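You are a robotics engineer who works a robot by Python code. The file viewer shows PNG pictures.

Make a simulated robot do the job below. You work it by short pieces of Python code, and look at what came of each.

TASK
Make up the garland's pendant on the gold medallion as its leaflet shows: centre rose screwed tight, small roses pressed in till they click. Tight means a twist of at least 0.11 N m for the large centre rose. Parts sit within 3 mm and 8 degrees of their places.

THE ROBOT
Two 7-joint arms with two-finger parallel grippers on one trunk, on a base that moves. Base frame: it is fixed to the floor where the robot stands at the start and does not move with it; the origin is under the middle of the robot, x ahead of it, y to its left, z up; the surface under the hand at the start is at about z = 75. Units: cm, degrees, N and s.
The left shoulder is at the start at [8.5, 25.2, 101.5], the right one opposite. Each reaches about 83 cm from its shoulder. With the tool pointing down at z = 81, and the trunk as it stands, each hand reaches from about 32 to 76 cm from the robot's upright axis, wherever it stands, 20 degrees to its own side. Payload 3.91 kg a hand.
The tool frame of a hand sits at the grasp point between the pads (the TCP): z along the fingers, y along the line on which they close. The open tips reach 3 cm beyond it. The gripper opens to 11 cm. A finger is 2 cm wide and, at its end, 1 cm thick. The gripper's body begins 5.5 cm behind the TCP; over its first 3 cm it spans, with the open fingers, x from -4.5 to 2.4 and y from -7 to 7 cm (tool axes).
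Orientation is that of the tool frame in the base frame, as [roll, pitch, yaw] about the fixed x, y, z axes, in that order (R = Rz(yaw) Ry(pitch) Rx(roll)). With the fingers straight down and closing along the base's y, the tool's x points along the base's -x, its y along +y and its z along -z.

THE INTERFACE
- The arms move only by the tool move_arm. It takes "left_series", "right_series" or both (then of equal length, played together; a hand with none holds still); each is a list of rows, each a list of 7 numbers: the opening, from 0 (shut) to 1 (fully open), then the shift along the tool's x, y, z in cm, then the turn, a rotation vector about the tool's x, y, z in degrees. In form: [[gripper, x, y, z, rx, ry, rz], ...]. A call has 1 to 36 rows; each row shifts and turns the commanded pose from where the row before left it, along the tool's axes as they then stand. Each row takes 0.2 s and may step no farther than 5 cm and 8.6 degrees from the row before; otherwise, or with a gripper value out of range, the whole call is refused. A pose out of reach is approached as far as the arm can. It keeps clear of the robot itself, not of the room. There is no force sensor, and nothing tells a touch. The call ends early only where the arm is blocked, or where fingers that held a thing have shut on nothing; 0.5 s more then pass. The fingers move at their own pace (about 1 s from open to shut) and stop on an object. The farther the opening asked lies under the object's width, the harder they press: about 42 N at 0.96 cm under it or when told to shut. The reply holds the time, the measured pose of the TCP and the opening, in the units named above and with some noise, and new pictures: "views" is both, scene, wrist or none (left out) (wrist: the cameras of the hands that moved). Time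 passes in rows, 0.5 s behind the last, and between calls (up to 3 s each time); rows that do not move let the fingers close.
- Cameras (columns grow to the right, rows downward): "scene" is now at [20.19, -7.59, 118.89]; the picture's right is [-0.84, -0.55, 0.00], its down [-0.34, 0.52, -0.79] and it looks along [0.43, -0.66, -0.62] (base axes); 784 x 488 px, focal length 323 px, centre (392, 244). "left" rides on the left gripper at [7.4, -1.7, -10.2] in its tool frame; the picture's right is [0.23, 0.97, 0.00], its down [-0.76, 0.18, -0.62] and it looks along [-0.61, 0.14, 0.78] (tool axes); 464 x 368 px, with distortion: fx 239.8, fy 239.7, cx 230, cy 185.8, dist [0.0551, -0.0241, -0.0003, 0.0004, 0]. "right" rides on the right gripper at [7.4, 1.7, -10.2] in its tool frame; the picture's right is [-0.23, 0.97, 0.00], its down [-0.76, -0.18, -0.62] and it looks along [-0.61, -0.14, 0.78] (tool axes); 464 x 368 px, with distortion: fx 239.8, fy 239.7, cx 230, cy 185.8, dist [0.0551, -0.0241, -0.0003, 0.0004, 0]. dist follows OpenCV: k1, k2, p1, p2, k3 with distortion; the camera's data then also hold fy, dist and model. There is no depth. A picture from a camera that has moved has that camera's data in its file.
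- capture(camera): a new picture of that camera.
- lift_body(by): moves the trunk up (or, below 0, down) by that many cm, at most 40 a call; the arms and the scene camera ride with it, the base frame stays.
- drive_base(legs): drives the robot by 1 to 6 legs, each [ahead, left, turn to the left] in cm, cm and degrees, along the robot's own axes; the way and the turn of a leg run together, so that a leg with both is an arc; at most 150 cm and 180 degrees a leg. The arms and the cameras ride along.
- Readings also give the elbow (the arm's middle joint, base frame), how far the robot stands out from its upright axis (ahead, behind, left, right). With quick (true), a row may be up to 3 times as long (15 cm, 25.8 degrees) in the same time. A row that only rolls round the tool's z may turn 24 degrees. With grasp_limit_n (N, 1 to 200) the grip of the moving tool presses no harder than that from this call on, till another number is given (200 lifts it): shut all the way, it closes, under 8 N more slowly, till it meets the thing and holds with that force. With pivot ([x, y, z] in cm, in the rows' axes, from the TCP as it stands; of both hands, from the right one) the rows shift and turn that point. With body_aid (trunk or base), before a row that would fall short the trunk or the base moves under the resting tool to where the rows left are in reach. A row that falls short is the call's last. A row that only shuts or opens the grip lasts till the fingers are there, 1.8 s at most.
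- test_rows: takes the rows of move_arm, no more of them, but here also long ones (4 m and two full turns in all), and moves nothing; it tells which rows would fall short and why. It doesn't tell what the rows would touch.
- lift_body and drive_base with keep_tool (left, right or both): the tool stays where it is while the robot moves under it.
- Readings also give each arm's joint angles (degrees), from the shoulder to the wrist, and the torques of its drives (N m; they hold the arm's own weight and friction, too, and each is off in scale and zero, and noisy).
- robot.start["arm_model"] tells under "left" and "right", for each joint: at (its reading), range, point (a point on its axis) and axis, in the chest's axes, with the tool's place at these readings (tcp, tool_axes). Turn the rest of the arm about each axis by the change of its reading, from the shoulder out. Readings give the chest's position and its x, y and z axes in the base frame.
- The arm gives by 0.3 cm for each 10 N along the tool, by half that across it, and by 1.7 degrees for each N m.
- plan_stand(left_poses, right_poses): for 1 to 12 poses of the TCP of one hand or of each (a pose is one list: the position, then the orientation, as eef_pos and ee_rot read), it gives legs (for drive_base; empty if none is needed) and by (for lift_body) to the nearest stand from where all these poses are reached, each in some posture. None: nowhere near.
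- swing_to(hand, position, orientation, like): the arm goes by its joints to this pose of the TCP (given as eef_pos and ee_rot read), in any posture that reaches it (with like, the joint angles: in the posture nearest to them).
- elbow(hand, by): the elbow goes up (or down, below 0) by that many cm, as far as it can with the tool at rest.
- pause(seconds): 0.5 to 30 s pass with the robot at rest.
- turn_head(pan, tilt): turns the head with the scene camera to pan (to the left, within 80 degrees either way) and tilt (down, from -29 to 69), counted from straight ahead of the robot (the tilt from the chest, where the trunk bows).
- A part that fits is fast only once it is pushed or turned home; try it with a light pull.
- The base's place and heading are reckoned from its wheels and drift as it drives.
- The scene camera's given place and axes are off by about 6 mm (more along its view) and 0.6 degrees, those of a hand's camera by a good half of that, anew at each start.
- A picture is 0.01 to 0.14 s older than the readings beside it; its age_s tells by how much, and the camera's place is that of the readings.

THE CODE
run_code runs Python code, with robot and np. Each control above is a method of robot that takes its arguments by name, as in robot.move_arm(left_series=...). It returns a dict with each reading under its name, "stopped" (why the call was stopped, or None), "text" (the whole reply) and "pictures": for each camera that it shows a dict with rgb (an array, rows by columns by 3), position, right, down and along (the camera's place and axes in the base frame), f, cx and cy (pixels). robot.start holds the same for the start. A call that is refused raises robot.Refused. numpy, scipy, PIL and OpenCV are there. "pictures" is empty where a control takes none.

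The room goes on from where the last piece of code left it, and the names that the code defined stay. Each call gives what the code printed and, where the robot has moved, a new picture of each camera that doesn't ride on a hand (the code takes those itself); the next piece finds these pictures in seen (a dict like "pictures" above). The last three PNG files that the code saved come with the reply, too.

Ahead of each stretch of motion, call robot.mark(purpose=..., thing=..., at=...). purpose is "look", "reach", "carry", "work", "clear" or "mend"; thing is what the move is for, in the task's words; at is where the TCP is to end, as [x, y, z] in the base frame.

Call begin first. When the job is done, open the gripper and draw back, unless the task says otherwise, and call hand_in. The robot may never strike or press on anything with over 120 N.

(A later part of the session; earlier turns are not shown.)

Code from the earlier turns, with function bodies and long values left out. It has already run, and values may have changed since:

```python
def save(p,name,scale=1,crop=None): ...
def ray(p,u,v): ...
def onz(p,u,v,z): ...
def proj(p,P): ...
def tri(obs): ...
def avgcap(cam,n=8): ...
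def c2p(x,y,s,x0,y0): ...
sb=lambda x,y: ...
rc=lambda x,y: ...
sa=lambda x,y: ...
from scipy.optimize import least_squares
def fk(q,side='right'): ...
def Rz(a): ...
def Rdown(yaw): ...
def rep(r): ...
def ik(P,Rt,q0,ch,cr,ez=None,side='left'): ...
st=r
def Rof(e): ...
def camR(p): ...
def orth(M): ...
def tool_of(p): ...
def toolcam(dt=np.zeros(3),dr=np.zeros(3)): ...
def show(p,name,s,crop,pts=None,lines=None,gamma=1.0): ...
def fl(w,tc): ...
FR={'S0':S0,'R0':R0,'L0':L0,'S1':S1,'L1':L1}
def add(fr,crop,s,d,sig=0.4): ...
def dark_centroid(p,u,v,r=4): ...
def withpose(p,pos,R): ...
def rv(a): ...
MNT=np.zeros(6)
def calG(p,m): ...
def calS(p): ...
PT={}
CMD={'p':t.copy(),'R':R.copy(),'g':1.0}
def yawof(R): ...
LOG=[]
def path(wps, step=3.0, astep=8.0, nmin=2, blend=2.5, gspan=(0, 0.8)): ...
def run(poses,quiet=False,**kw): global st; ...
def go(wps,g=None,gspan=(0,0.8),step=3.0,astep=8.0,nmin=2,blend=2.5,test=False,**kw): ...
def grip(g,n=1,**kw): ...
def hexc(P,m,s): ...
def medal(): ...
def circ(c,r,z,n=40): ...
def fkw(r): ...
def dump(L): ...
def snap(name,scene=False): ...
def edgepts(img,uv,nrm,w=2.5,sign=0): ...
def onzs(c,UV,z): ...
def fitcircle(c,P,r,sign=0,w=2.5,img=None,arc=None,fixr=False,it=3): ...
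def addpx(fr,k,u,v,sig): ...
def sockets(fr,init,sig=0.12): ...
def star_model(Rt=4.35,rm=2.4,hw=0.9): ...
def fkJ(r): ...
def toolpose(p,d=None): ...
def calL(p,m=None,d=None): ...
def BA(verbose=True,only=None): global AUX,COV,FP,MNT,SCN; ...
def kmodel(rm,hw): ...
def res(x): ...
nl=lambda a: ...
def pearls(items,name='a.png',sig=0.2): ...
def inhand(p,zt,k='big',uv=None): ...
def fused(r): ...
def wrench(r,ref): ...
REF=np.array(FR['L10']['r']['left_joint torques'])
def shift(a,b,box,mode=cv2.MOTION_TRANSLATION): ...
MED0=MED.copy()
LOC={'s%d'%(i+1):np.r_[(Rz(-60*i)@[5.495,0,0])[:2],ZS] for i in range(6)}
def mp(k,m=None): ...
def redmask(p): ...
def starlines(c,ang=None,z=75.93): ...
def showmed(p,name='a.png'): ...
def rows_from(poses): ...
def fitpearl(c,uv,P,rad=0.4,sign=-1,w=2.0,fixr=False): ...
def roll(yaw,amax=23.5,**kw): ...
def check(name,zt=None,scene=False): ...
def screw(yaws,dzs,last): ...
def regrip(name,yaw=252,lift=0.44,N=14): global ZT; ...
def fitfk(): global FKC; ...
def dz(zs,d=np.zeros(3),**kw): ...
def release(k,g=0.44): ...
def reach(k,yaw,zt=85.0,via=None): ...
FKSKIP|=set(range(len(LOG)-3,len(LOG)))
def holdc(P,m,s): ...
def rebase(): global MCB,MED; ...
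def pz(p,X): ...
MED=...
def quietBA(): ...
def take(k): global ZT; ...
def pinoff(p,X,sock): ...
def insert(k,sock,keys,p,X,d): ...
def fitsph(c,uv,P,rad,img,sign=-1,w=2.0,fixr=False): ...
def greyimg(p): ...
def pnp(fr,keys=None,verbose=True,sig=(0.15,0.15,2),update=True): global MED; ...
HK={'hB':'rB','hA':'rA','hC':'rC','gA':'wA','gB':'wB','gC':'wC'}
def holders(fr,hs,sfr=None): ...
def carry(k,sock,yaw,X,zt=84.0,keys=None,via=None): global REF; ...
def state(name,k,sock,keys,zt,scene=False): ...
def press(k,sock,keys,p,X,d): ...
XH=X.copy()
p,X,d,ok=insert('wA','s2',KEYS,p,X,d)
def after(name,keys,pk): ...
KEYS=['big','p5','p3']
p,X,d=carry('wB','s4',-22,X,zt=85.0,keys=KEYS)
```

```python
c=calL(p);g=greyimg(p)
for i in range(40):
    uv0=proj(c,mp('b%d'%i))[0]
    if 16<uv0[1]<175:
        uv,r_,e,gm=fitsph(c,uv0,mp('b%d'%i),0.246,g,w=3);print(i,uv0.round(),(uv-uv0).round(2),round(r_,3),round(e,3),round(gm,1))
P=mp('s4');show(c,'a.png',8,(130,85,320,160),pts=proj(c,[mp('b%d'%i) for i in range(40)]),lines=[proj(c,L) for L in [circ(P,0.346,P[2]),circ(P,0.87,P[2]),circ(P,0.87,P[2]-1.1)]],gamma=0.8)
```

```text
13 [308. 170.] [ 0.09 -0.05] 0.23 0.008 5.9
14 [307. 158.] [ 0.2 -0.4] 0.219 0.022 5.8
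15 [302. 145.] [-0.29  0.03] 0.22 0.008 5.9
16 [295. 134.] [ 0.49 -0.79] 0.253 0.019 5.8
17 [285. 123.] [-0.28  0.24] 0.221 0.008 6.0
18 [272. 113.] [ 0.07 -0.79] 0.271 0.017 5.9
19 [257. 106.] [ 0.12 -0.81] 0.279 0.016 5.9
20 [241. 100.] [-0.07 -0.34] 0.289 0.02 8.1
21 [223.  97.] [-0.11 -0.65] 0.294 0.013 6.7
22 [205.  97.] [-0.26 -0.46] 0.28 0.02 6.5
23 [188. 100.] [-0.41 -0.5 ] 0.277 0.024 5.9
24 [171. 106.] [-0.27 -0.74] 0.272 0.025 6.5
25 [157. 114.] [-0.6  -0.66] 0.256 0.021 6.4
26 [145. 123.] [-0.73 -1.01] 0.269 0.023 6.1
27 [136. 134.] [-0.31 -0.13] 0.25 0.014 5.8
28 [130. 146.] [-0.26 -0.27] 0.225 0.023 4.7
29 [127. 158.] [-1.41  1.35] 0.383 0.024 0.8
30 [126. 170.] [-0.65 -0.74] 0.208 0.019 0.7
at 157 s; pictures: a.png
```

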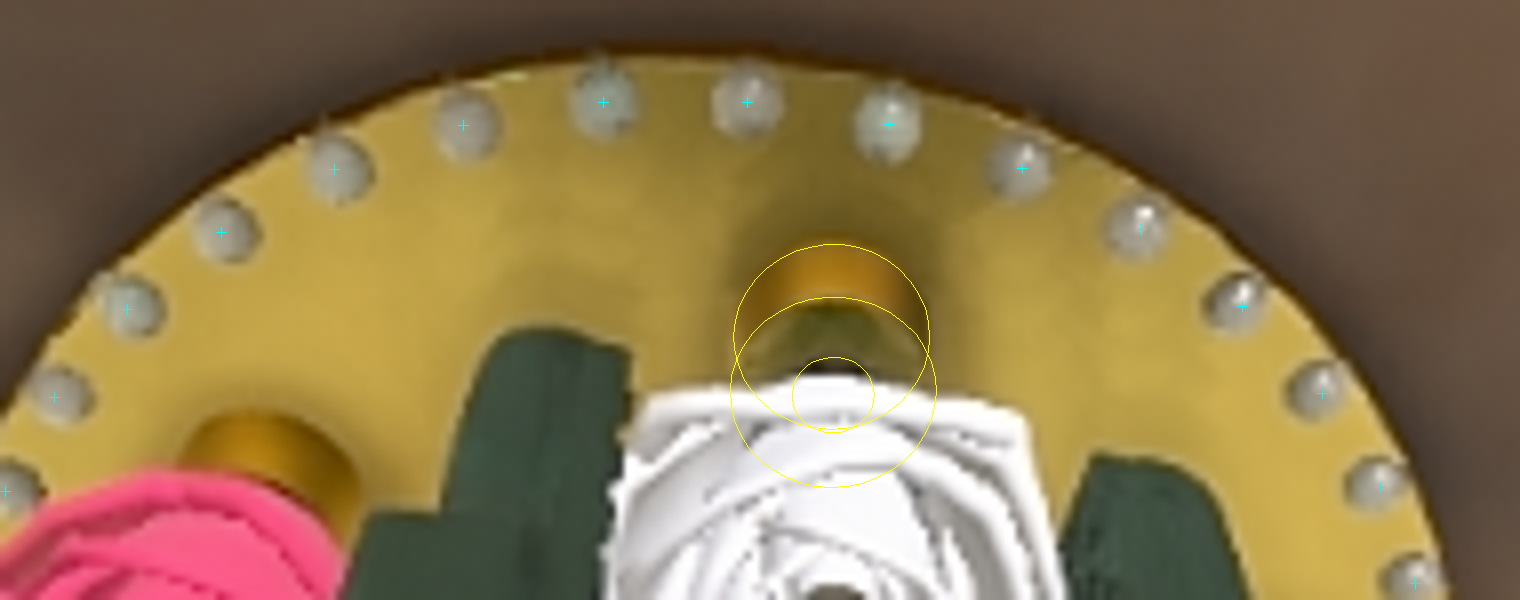

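```python
def greyimg(p): return np.asarray(p['rgb'],float)[...,2]*0.5
dat=[];mc,_,ang=medal()
for f in ['L2','L5','L6','L10']:
    c=calL(FR[f]);g=greyimg(c)
    for i in range(40):
        P=mc+Rz(ang+9*i)@[7.45,0,-1.0];uv=proj(c,P)[0]
        if 10<uv[1]<(140 if f!='L2' else 200) and (f!='L2' or uv[0]>340+max(0,uv[1]-160)*2):
            uv,rad,e,gm=fitsph(c,uv,P,0.24,g,w=3)
            if e<0.02 and gm>3: dat.append((f,9*i,uv,rad,e,gm))
print(len(dat),np.percentile([d_[3] for d_ in dat],[5,50,95]),np.percentile([d_[4] for d_ in dat],[50,95]),np.median([d_[5] for d_ in dat]))
s=least_squares(lambda x:np.concatenate([proj(calL(FR[f]),mc+Rz(ang+a+x[2])@[x[0],0,x[1]])[0]-uv for f,a,uv,*_ in dat]),[7.42,-1.1,0],loss='soft_l1',f_scale=0.3)
print(s.x,np.std(s.fun));BEAD=s.x.copy()
for i in range(40): LOC['b%d'%i]=Rz(9*i)@[BEAD[0],0,0]+[0,0,LOC['s1'][2]+BEAD[1]]
p=FR['LwB2'];pnp('LwB2',KEYS,sig=(0.07,0.07,0.4));d=pinoff(p,X,'s4')
c=calL(p);print([(k,(u-proj(c,mp(k))[0]).round(1).tolist()) for k,u in zip(p['used'],p['U'])])
```

```text
55 [0.167 0.223 0.253] [0.014 0.019] 10.258624298374883
[ 7.47  -0.942 -0.002] 0.3298635730891694
pnp 4 ['p3'] d [ 0.01  0.01  0.04  0.02 -0.01  0.   -0.01 -0.01 -0.09] res/sig 2.0 true-cmd [-0.081  0.117 -0.195] MED [ 71.753 -46.878 -21.934]
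pearl above seat 1.105 socket - pin [-0.108  0.033]
[('p3', [0.6, -0.1]), ('b20', [-0.0, 0.1]), ('b22', [0.0, -0.1]), ('b27', [-0.2, 0.0])]
at 157 s; pictures: none, as the robot has not moved
```

```python
def greyimg(p):
    a=np.asarray(p['rgb'],float);return np.clip((a[...,2]/(a[...,0]+1)-0.5)/0.22,0,1)*np.clip((a[...,1]/(a[...,0]+1)-0.80)/0.06,0,1)
def fitsph(c,uv,P,rad,img,**kw):
    dist=np.linalg.norm(P-c['position']);o,d=ray(c,*uv);e1=np.cross(d,[0.3,0.1,1.]);e1/=np.linalg.norm(e1);e2=np.cross(d,e1);C=o+d*dist
    A=((proj(c,[C+0.1*e1,C+0.1*e2])-proj(c,C))/0.1).T;Ai=np.linalg.inv(A);uv=np.array(uv,float)
    for it in range(5):
        x0,y0=int(round(uv[0])),int(round(uv[1]));ys,xs=np.mgrid[max(y0-11,0):y0+12,max(x0-11,0):min(x0+12,464)]
        q=np.stack([xs-uv[0],ys-uv[1]],-1)@Ai.T;rr=np.linalg.norm(q,axis=-1);w=img[ys,xs]*np.clip((0.32-rr)/0.06,0,1)
        if w.sum()<3: return uv,0,1,0
        uv=np.array([(w*xs).sum(),(w*ys).sum()])/w.sum()
    r=np.sqrt(w.sum()/abs(np.linalg.det(A))/np.pi);fill=img[ys,xs][rr<0.15].mean();out=img[ys,xs][(rr>0.31)&(rr<0.42)].mean()
    good=fill>0.9 and out<0.1 and 0.19<r<0.275
    return uv,(0.246 if good else r),(0.005 if good else 1),r*20
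dat=[]
for f in ['L2','L5','L6','L10']:
    c=calL(FR[f]);g=greyimg(c)
    for i in range(40):
        P=mc+Rz(ang+9*i)@[7.46,0,-0.98];uv=proj(c,P)[0]
        if 12<uv[1]<(140 if f!='L2' else 200) and uv[0]<452:
            uv,rad,e,gm=fitsph(c,uv,P,0.24,g)
            if e<0.02: dat.append((f,9*i,uv,gm/20))
print(len(dat),np.percentile([d_[3] for d_ in dat],[5,50,95]))
s=least_squares(lambda x:np.concatenate([proj(calL(FR[f]),mc+Rz(ang+a+x[2])@[x[0],0,x[1]])[0]-uv for f,a,uv,*_ in dat]),[7.42,-1.1,0],loss='soft_l1',f_scale=0.3)
print(s.x,np.std(s.fun));BEAD=s.x.copy()
for i in range(40): LOC['b%d'%i]=Rz(9*i)@[BEAD[0],0,0]+[0,0,LOC['s1'][2]+BEAD[1]]
p=FR['LwB2'];pnp('LwB2',KEYS,sig=(0.07,0.07,0.4));d=pinoff(p,X,'s4')
assert np.std(s.fun)<0.25 and len(p['used'])>=7 and np.linalg.norm(d[:2]-[-0.11,0.04])<0.07
XH=X.copy()
def insert(k,sock,keys,p,X,d):
    seat=LOC['p1'][2];h=max(pz(p,X)-(seat+0.8),0.03)
    dz([-0.5*h,-0.85*h,-h],0.65*d)
    p,X,d=state(k+'3',k,sock,keys,X[2])
    h=pz(p,X)-(seat+0.33)
    dz([-0.1*h,-0.35*h,-0.7*h,-h],0.75*d)
    p,X,d=state(k+'3b',k,sock,keys,X[2])
    ok=pz(p,X)<seat+0.5
    print('FREE' if ok else 'NOT FREE');return p,X,d,ok
p,X,d,ok=insert('wB','s4',KEYS,p,X,d)
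if ok: p,X,d=press('wB','s4',KEYS,p,X,d)
showmed(p)
```

```text
60 [0.208 0.241 0.253]
[ 7.476 -1.006  0.035] 0.1987067341199382
pnp 19 ['p3'] d [ 0.   -0.01  0.05  0.06 -0.   -0.   -0.    0.01  0.07] res/sig 1.8 true-cmd [-0.087  0.101 -0.191] MED [ 71.75  -46.873 -21.864]
pearl above seat 1.108 socket - pin [-0.106  0.045]
t 157.4 stop None cmd [ 66.774 -44.935  81.292] -22 err [-0.15   0.127 -0.218] rerr [0.142 0.253 0.02 ] w 3.34 
   q [126.4, 48.9, -95.8, 98.1, -89.2, 85.5, -103.7] tq [18.98, -0.63, 8.04, 0.31, 0.06, -0.08, 0.09]
pnp 19 ['p3'] d [-0.03 -0.02  0.05  0.06  0.   -0.01  0.01  0.01  0.06] res/sig 1.8 true-cmd [-0.062  0.117 -0.175] MED [ 71.762 -46.866 -21.8  ]
pearl px [233.719 163.5  ] rad 0.336 e 0.006 in tool [-0.032 -0.009  1.417]
pearl above seat 0.816 socket - pin [-0.056  0.003]
force [ 0.3 -0.1  0.1]
t 158.5 stop None cmd [ 66.732 -44.933  80.806] -22 err [-0.041  0.227 -0.244] rerr [ 0.202  0.26  -0.053] w 3.34 
   q [125.9, 48.9, -96.0, 98.1, -89.6, 85.0, -103.7] tq [19.14, -0.21, 7.98, 0.26, -0.01, -0.09, 0.08]
pnp 19 ['p3'] d [-0.05 -0.03  0.07  0.06 -0.   -0.    0.02  0.01 -0.03] res/sig 2.3 true-cmd [-0.041  0.146 -0.199] MED [ 71.781 -46.853 -21.826]
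pearl px [233.723 163.512] rad 0.336 e 0.006 in tool [-0.033 -0.009  1.417]
pearl above seat 0.306 socket - pin [-0.016 -0.015]
force [-0.1 -0.1  0.1]
FREE
t 159.5 stop None cmd [ 66.724 -44.941  79.75 ] -22 err [-0.092  0.207  0.512] rerr [0.165 0.036 0.02 ] w 3.34 
   q [125.4, 48.7, -96.0, 98.0, -90.1, 84.7, -103.6] tq [11.83, -1.24, 4.41, 0.44, -0.16, -0.88, 0.11]
pnp 18 ['p3'] d [ 0.02  0.05  0.02  0.07  0.03  0.01 -0.01 -0.02 -0.04] res/sig 2.4 true-cmd [-0.088  0.121  0.54 ] MED [ 71.773 -46.873 -21.864]
pearl px [233.758 163.512] rad 0.337 e 0.005 in tool [-0.032 -0.007  1.417]
pearl above seat -0.011 socket - pin [0.022 0.001]
force [-0.   4.2 15.2]
seated offset in tool [-0.02   0.009 -0.   ]
t 160.7 stop None cmd [ 66.724 -44.941  80.87 ] -22 err [-0.067  0.139 -0.302] rerr [ 0.275  0.508 -0.04 ] w 3.34 
   q [125.6, 48.7, -95.6, 97.9, -89.5, 85.2, -103.8] tq [21.36, -0.52, 9.01, 0.42, -0.13, 0.0, 0.11]
pnp 18 ['p3'] d [ 0.03  0.06 -0.19  0.01 -0.07  0.01 -0.01 -0.02 -0.04] res/sig 1.8 true-cmd [-0.071  0.092 -0.555] MED [ 71.76  -46.897 -21.906]
pearl px [233.715 163.492] rad 0.337 e 0.006 in tool [-0.032 -0.01   1.417]
pearl above seat 0.013 socket - pin [0.018 0.005]
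force [-0.7 -0.4 -3.8]
hand rise [ 0.001 -0.031  0.232] px change [ 0.06  -0.196]
at 161 s; pictures: scene, a.png
```

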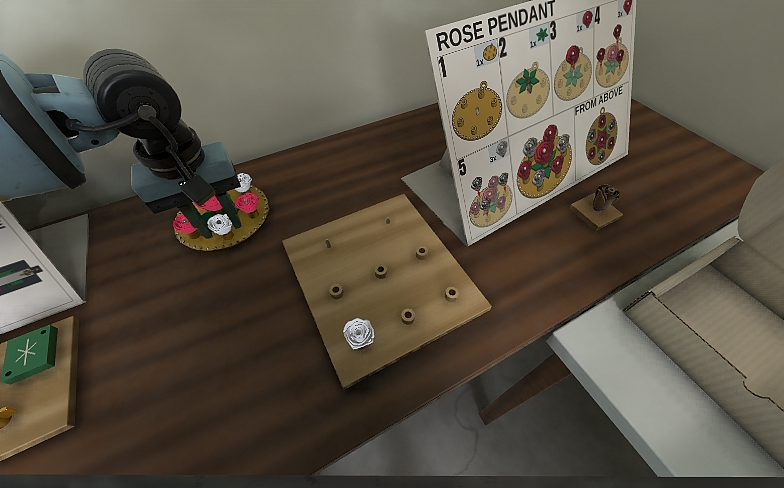

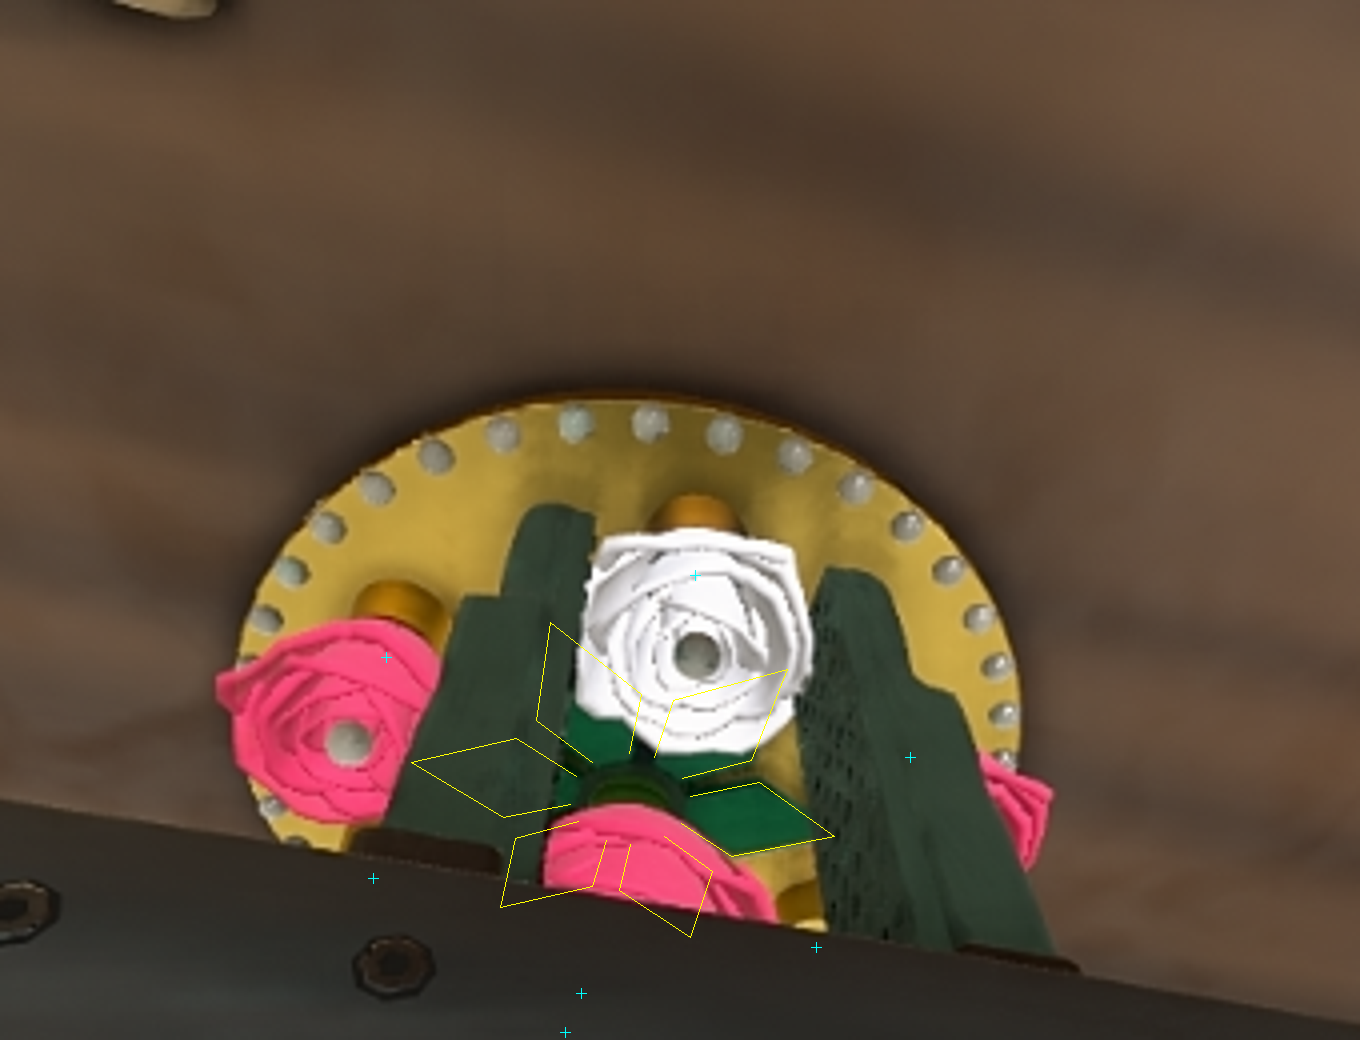

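```python
dz([-0.22,-0.38],quiet=True)
release('wB',0.39)
after('wB7',KEYS,'p4')
OFF=np.array([-0.18,0.15,-0.28])
p,X=reach('wC',8,zt=85.0)
show(p,'a.png',3,(0,0,464,280),pts=proj(calL(p),[PT[k] for k in ['wC','peg','hB','hA','hC']]),gamma=0.9)
```

```text
t 161.9 stop None cmd [ 66.724 -44.941  80.49 ] -22 err [-0.217  0.112 -0.312] rerr [0.034 0.01  0.01 ] w 4.24 
   q [125.3, 48.8, -95.8, 98.4, -90.3, 84.7, -103.2] tq [18.75, 0.86, 8.28, 0.24, 0.09, -0.05, 0.04]
pnp 16 [] d [ 0.    0.04  0.04  0.09  0.03  0.   -0.01 -0.07  0.14] res/sig 2.8 true-cmd [-0.173  0.097 -0.298] MED [ 71.755 -46.965 -21.762]
p4 off [-0.011 -0.001  0.   ] 0.33743497235211284 0.005604382290287813
15 every row is in reach
t 165.3 stop None cmd [ 37.941 -46.49   81.505] 8.0 err [-0.096  0.188 -0.122] rerr [-0.094 -0.136  0.014] w 5.55 
   q [127.9, 21.6, -95.2, 124.0, -90.1, 85.2, -20.6] tq [17.21, 1.2, 7.5, 0.96, -0.03, -0.13, 0.04]
tool [ 37.807 -46.415  81.417] zt 1.6921013852200844
pearl px [234.302 160.576] rad 0.347 e 0.012 in tool [-0.004  0.021  1.692]
model [0.04  0.084 1.692]
at 165 s; pictures: scene, a.png
```

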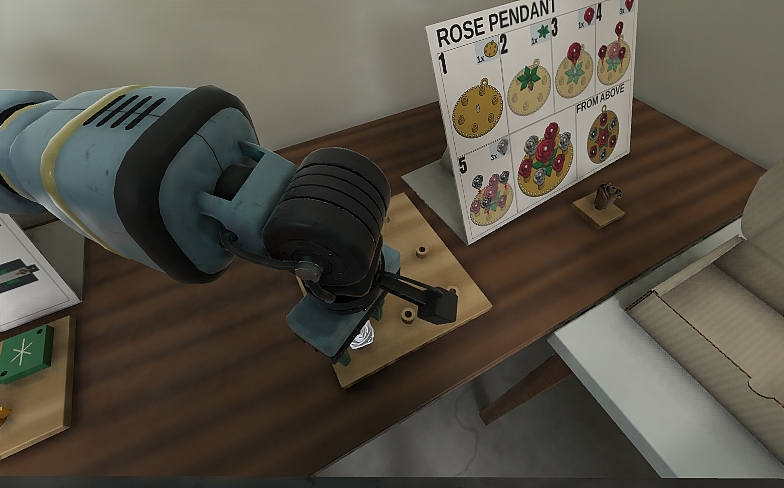

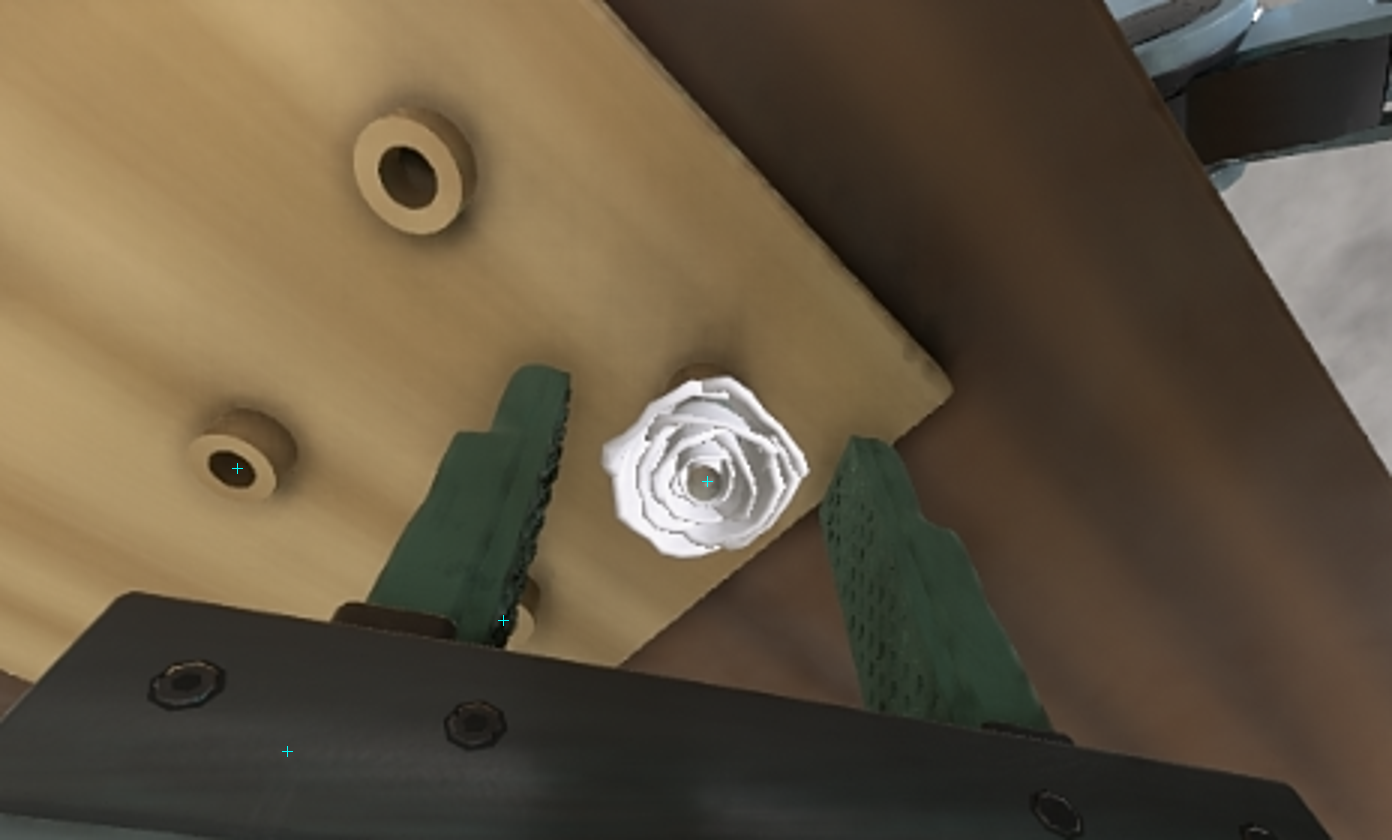

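```python
def holders(fr,hs,sfr=None):
    c=calL(FR[fr])
    for h in hs:
        P0=np.r_[PT[HK[h]][:2],PT['hB'][2]];uv=proj(c,P0)[0]
        P,r_,e=fitcircle(c,P0,0.484,sign=1,w=3.5);print(h,P-P0,round(r_,3),round(e,3))
        if e<0.015:
            addpx(fr,h,*proj(c,P)[0],0.15)
            if h not in PT:
                PT[h]=P0;cs=calS(FR[sfr]);u,v,_=dark_centroid(cs,*proj(cs,P0)[0],4);addpx(sfr,h,u,v,0.7)
pearls([('LwC0','wC')],'c.png',0.1);holders('LwC0',['hA','gB'],'SwB2')
quietBA()
X=take('wC')
OFF=np.array([-0.1,0.05,-0.2]);KEYS=['big','p5','p1','p3','loop']
p,X,d=carry('wC','s6',38,X,zt=86.5,keys=KEYS)
showmed(p);show(FR['SwC2'],'b.png',9,(150,140,280,255),gamma=0.7)
```

```text
LwC0 wC [234.343 160.528] [-1.203  0.365] 0.349 0.011
hA [ 0.065 -0.118  0.   ] 0.487 0.006
gB [ 0.056 -0.088  0.   ] 0.491 0.005
LwB0 rms 0.06 [-0.02  0.08  0.02 -0.01  0.    0.03] []
LwC0 rms 0.03 [-0.02  0.05 -0.03  0.02  0.01  0.  ] []
SwB2 rms 0.21  []
cost 66.8 mount [-0.213 -0.209  0.171  0.182  0.108 -0.25 ] +- [0.025 0.019 0.043 0.047 0.062 0.058]
scene [-0.2    0.22   0.066 -0.026 -0.318  0.144] odo [ 0.343 -0.184  0.104]
rC [ 32.789 -59.416  79.71 ] [0.03 0.03 0.05]
wB [ 35.286 -52.868  79.705] [0.02 0.02 0.04]
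wC [ 37.764 -46.343  79.726] [0.03 0.03 0.05]
wA [ 40.27 -62.27  79.7 ] [0.02 0.02 0.05]
tool [ 37.782 -46.354  81.382] rose in tool [0.022 0.016 1.656]
t 166.7 stop None cmd [ 37.941 -46.49   81.505] 8.0 err [-0.079  0.195 -0.125] rerr [-0.112 -0.123  0.019] w 3.4 
   q [127.9, 21.7, -95.2, 124.1, -90.1, 85.1, -20.6] tq [17.49, 0.34, 7.27, 0.44, -0.01, -0.05, 0.12]
pearl px [234.226 160.461] rad 0.348 e 0.011 in tool [0.024 0.011 1.659]
22 every row is in reach
t 171.3 stop None cmd [ 76.196 -43.617  81.781] 38 err [-0.029  0.109 -0.399] rerr [-0.012 -0.159 -0.135] w 3.4 
   q [126.9, 49.7, -94.8, 81.8, -88.5, 86.9, -61.1] tq [20.44, -0.06, 7.74, 0.62, -0.04, -0.12, 0.14]
pnp 7 ['big', 'p5', 'p1'] d [-0.01  0.02  0.07 -0.03 -0.    0.    0.01 -0.01 -0.08] res/sig 1.1 true-cmd [-0.076  0.068 -0.218] MED [ 71.762 -46.989 -21.839]
pearl px [234.245 160.363] rad 0.348 e 0.021 in tool [0.031 0.01  1.659]
pearl above seat 1.032 socket - pin [-0.031 -0.025]
at 171 s; pictures: scene, c.png, a.png, b.png
```

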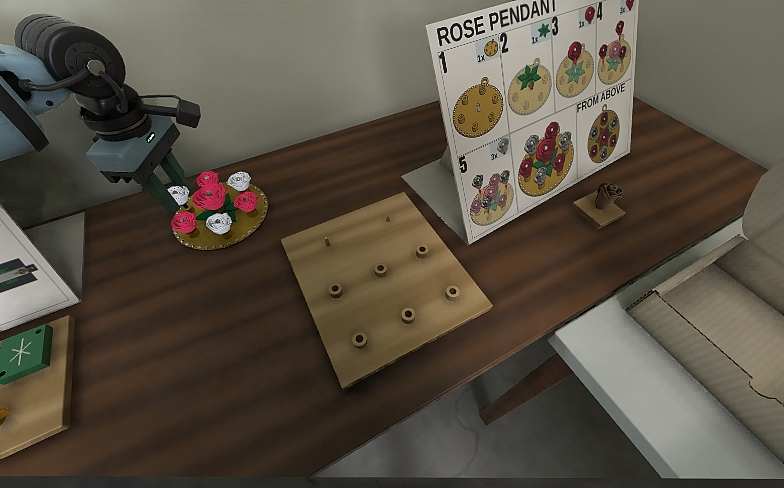

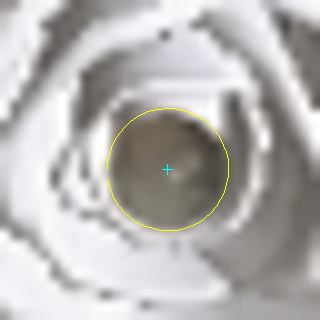

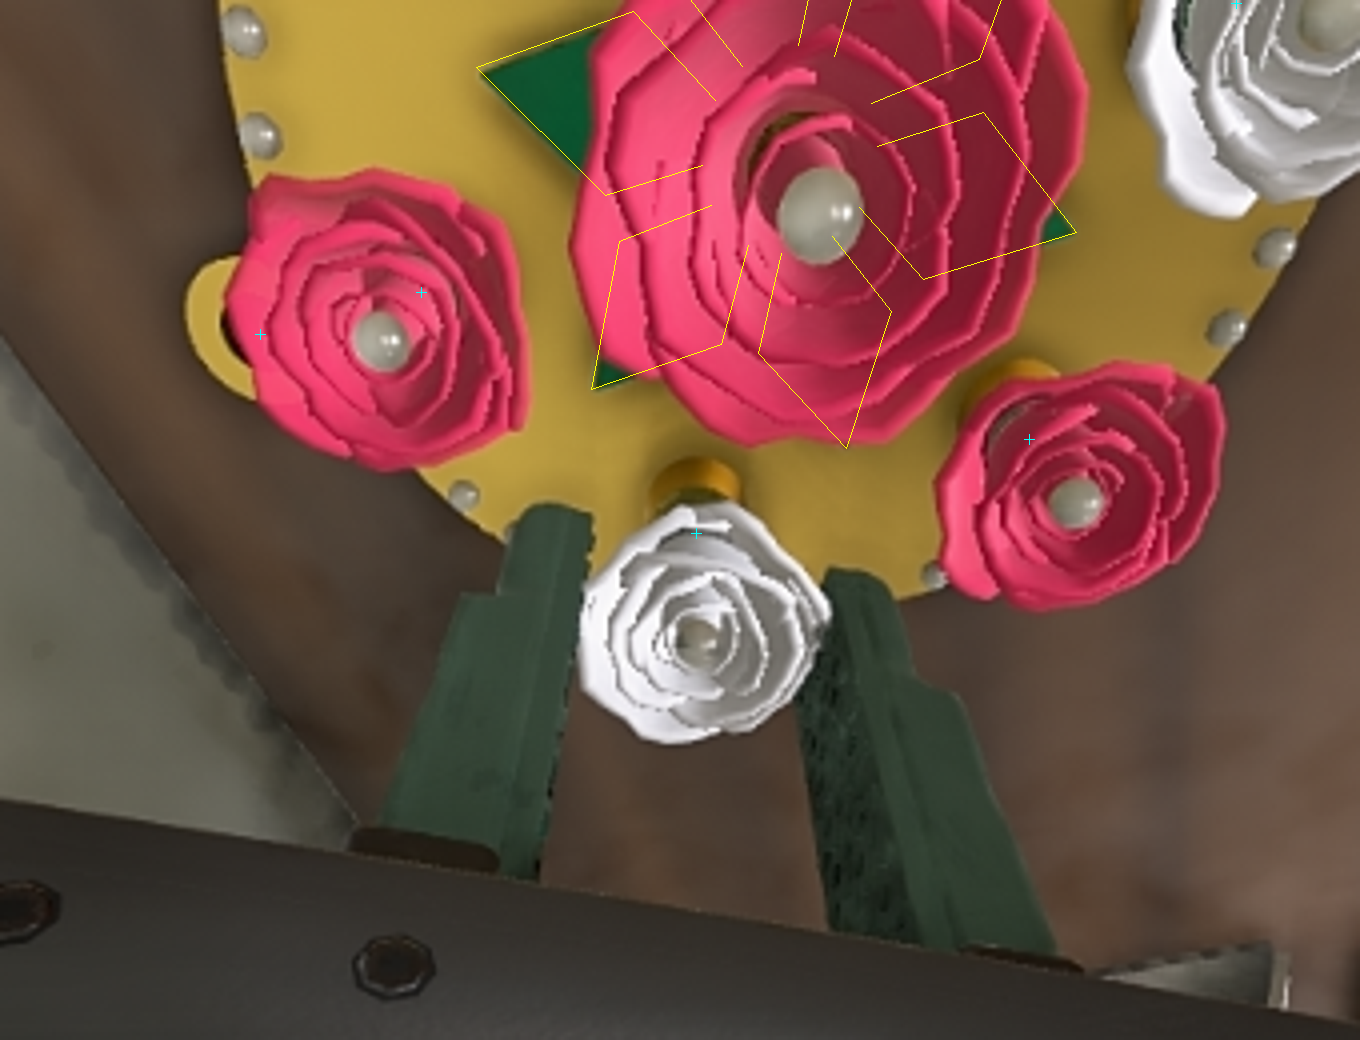

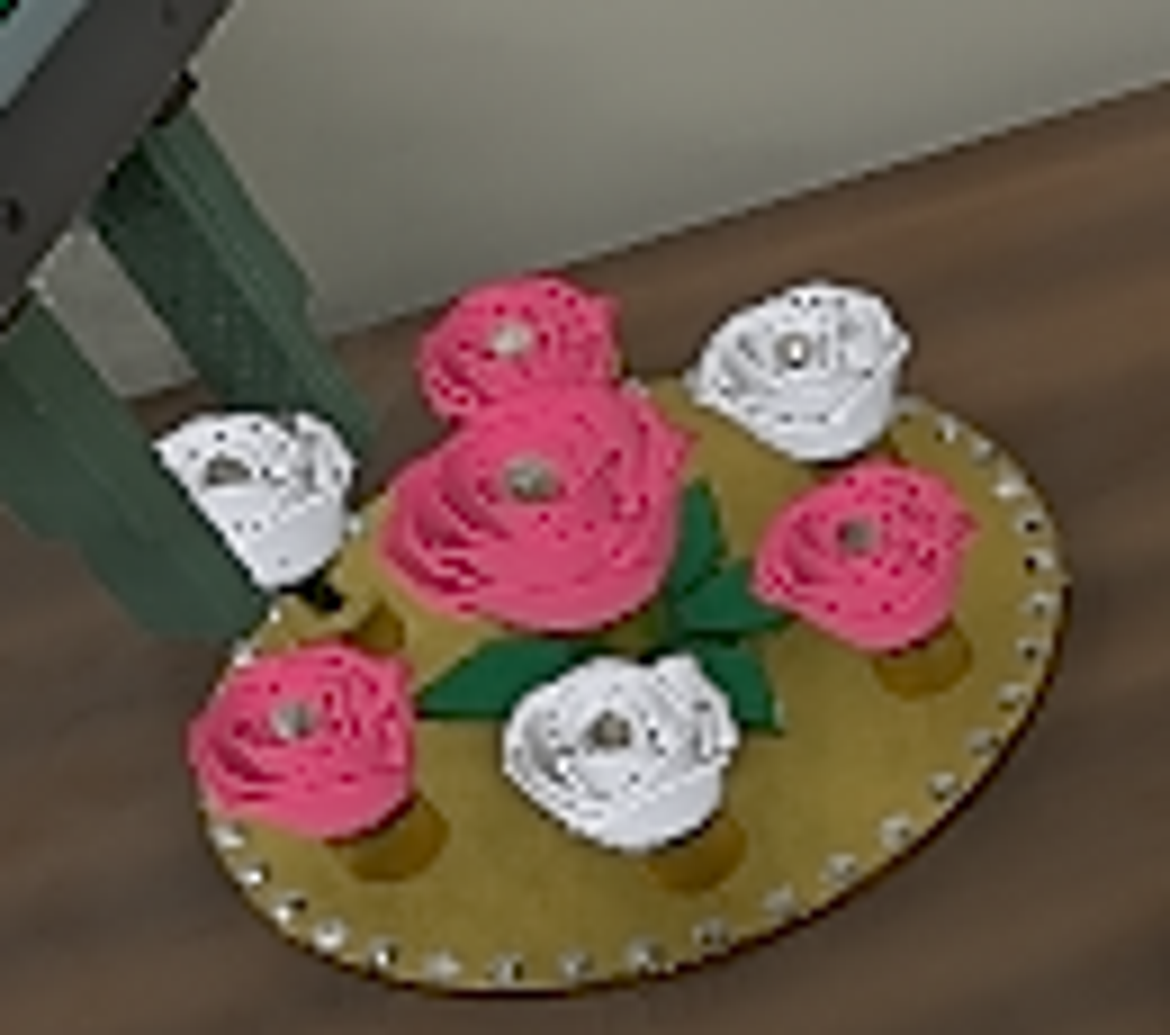

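```python
XH=X.copy();KEYS=['big','p5','p1']
p,X,d,ok=insert('wC','s6',KEYS,p,X,d)
if ok: p,X,d=press('wC','s6',KEYS,p,X,d)
showmed(p)
```

```text
t 172.1 stop None cmd [ 76.176 -43.633  81.549] 38 err [ 0.019  0.158 -0.191] rerr [-0.063 -0.167 -0.105] w 3.4 
   q [126.7, 49.7, -94.8, 81.8, -88.6, 86.7, -61.0] tq [20.25, -0.78, 7.99, 0.29, -0.02, -0.11, 0.1]
pnp 8 ['big', 'p5', 'p1'] d [-0.    0.02  0.02 -0.04  0.   -0.    0.   -0.01  0.02] res/sig 4.4 true-cmd [-0.061  0.082 -0.196] MED [ 71.764 -46.998 -21.822]
pearl px [234.223 160.268] rad 0.348 e 0.017 in tool [0.037 0.007 1.659]
pearl above seat 0.822 socket - pin [-0.025 -0.027]
force [ 0.1  0.1 -0.2]
t 173.1 stop None cmd [ 76.157 -43.653  81.056] 38 err [ 0.02   0.048 -0.258] rerr [ 0.045 -0.163 -0.226] w 3.4 
   q [126.2, 49.6, -94.9, 81.8, -88.8, 86.3, -60.9] tq [20.31, -0.68, 7.83, 0.08, 0.14, -0.05, 0.06]
pnp 7 ['big', 'p5', 'p1'] d [ 0.02 -0.02  0.05 -0.07 -0.02 -0.   -0.01  0.01  0.06] res/sig 1.2 true-cmd [-0.087  0.037 -0.179] MED [ 71.755 -46.992 -21.762]
pearl px [234.324 160.421] rad 0.348 e 0.018 in tool [0.028 0.015 1.659]
pearl above seat 0.347 socket - pin [0.009 0.045]
force [ 0.8 -0.2 -0.2]
FREE
t 174.2 stop None cmd [ 76.161 -43.631  79.96 ] 38 err [0.006 0.144 0.584] rerr [ 0.103 -0.153 -0.246] w 3.4 
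   q [125.7, 49.6, -94.9, 81.6, -89.0, 85.9, -61.1] tq [11.81, -1.37, 3.89, 1.31, 0.43, -0.04, 0.13]
pnp 7 ['big', 'p5', 'p1'] d [-0.02  0.03 -0.02 -0.08 -0.05 -0.    0.01 -0.01  0.01] res/sig 2.1 true-cmd [-0.06   0.048  0.537] MED [ 71.765 -47.004 -21.754]
pearl px [234.226 160.334] rad 0.348 e 0.022 in tool [0.033 0.009 1.659]
pearl above seat -0.034 socket - pin [-0.015  0.   ]
force [ 2.6  0.2 14. ]
seated offset in tool [ 0.012  0.009 -0.   ]
t 175.3 stop None cmd [ 76.161 -43.631  81.08 ] 38 err [ 0.072  0.193 -0.264] rerr [ 0.024 -0.041 -0.21 ] w 3.4 
   q [126.0, 49.8, -94.6, 81.8, -88.8, 86.3, -61.1] tq [22.14, 0.45, 8.79, 0.08, 0.22, -0.05, 0.06]
pnp 8 ['big', 'p5', 'p1'] d [-0.01  0.01 -0.21 -0.44  0.61 -0.    0.   -0.01  0.01] res/sig 5.6 true-cmd [-0.054  0.035 -0.527] MED [ 71.769 -47.01  -21.749]
pearl px [234.272 160.265] rad 0.348 e 0.024 in tool [0.038 0.01  1.659]
pearl above seat 0.023 socket - pin [0.049 0.047]
force [ 1.  -0.3 -3.6]
hand rise [-0.032  0.017  0.249] px change [-0.545  0.243]
at 175 s; pictures: scene, a.png
```

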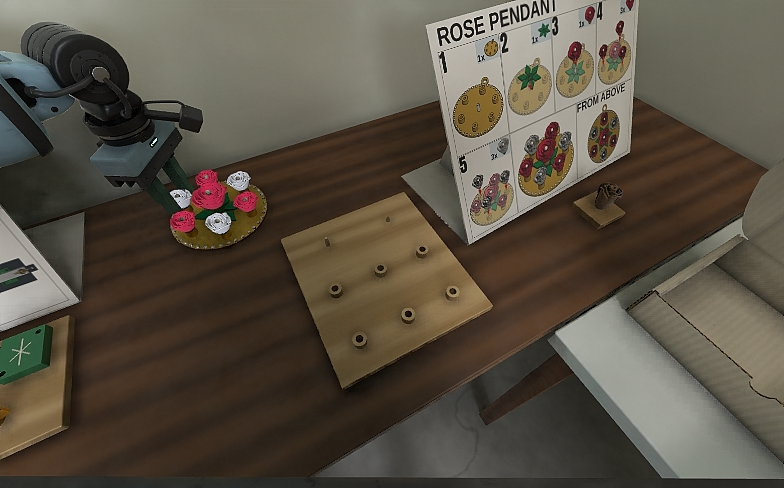

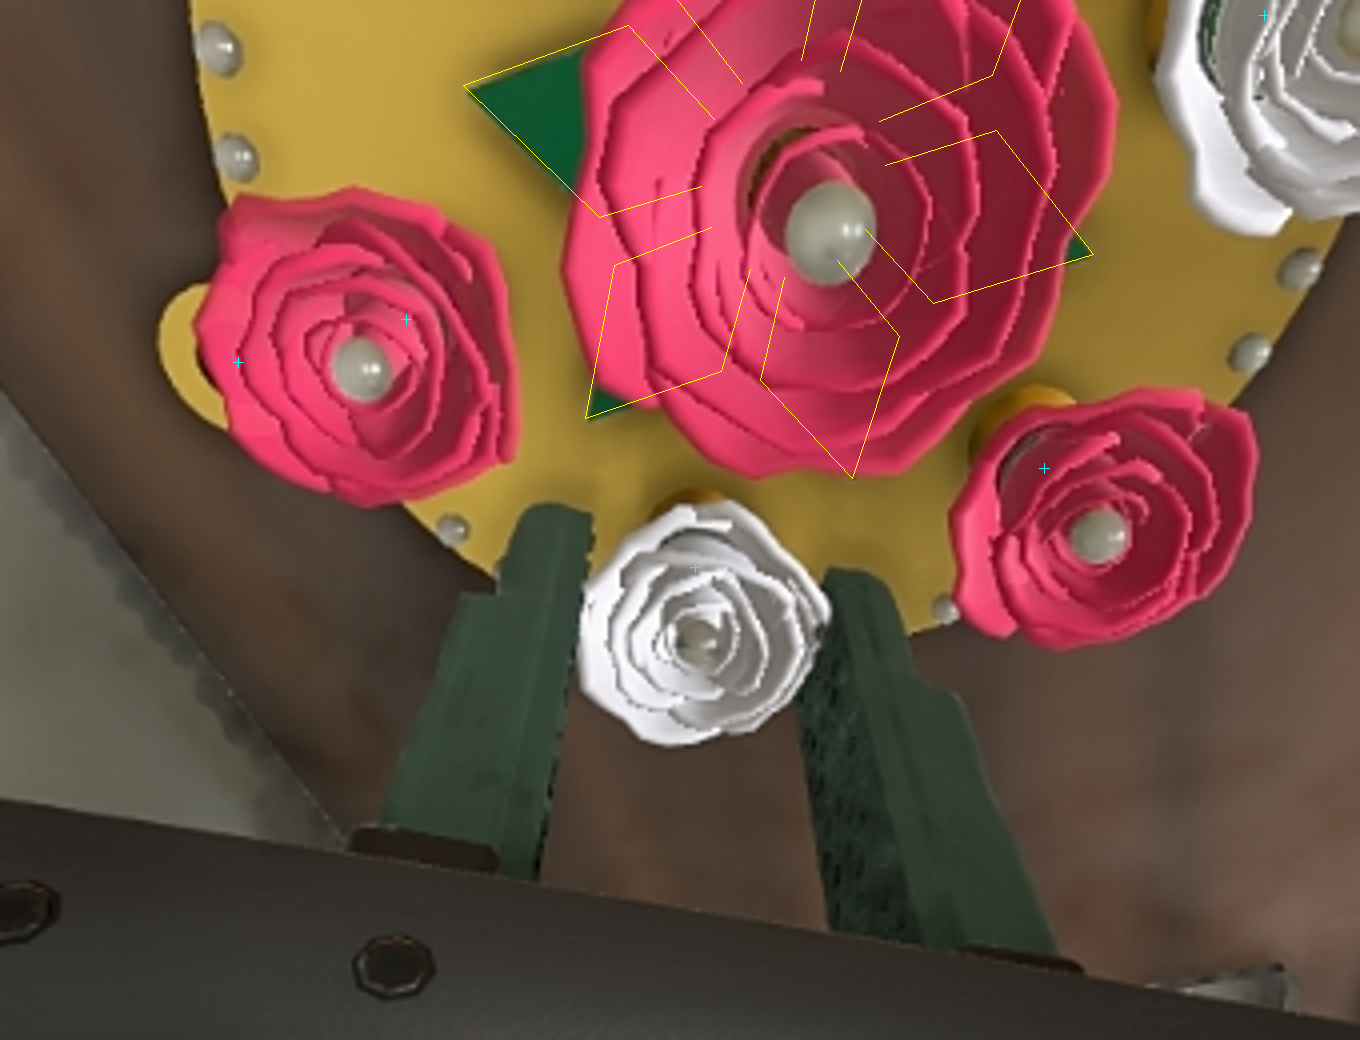

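```python
dz([-0.22,-0.38],quiet=True)
release('wC',0.39)
after('wC7',KEYS,'p6')
robot.mark(purpose='clear',thing='finished pendant on the gold medallion',at=[69.0,-43.0,96.0])
go([(CMD['p']+[0,0,7],None),([69,-43,96],None)],g=1.0,gspan=(0.5,1.0),step=3.0,blend=2,grasp_limit_n=200)
p=snap('end',True);pnp('Lend',['big','p1','p3','p5'],sig=(0.1,0.1,0.5))
c=calL(p);cs=calS(FR['Send'])
ks=['big']+['p%d'%i for i in range(1,7)]
for k in ks:
    uv,r_,e,_=fitpearl(c,proj(c,mp(k))[0],mp(k),0.448 if k=='big' else 0.35,sign=0 if k in('p2','p4','p6') else -1,fixr=True,w=1.5);print(k,onz(c,*uv,mp(k)[2])-mp(k),round(e,3))
print('medallion moved',MED-MED0)
u=proj(c,mp('stud'))[0].astype(int)
show(c,'a.png',6,(u[0]-100,max(u[1]-100,0),u[0]+100,max(u[1]-100,0)+180),pts=proj(c,[mp(k) for k in ks]),gamma=0.9)
show(cs,'b.png',9,(155,155,285,260),pts=proj(cs,[mp(k) for k in ks]),gamma=0.7)
show(cs,'c.png',5,(420,0,650,250),gamma=0.8)
```

```text
t 176.8 stop None cmd [ 76.161 -43.631  80.7  ] 38 err [-0.163  0.058 -0.224] rerr [-0.088  0.18  -0.155] w 4.33 
   q [125.6, 49.7, -94.5, 81.7, -88.9, 86.0, -61.1] tq [21.27, -0.24, 7.75, 0.53, -0.07, 0.0, 0.13]
pnp 7 ['big', 'p5', 'p1'] d [ 0.03  0.03  0.08 -0.02 -0.01 -0.   -0.05 -0.05  0.02] res/sig 1.5 true-cmd [-0.107 -0.013 -0.141] MED [ 71.716 -47.064 -21.73 ]
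p6 off [-0.029 -0.019  0.   ] 0.34993889818585355 0.03330247547786114
t 178.8 stop None cmd [ 69. -43.  96.] 38.0 err [-0.027 -0.013 -0.107] rerr [ 0.016 -0.139 -0.133] w 10.98 
   q [139.9, 50.0, -88.6, 93.0, -79.5, 102.3, -48.8] tq [18.98, -3.0, 7.67, -0.53, 0.1, 0.02, 0.07]
pnp 11 ['big', 'p1'] d [-0.01 -0.02 -0.11 -0.02  0.02 -0.    0.01  0.03  0.07] res/sig 1.5 true-cmd [ 0.033 -0.011 -0.173] MED [ 71.728 -47.037 -21.662]
big [-0.003 -0.008  0.   ] 0.009
p1 [-0.003 -0.009  0.   ] 0.009
p2 [-0.017  0.007  0.   ] 0.014
p3 [ 0.024 -0.008  0.   ] 0.018
p4 [0.003 0.005 0.   ] 0.033
p5 [ 0.046 -0.052  0.   ] 0.021
p6 [ 0.024 -0.042  0.   ] 0.035
medallion moved [-0.068 -0.14  -1.309]
at 179 s; pictures: scene, a.png, b.png, c.png
```

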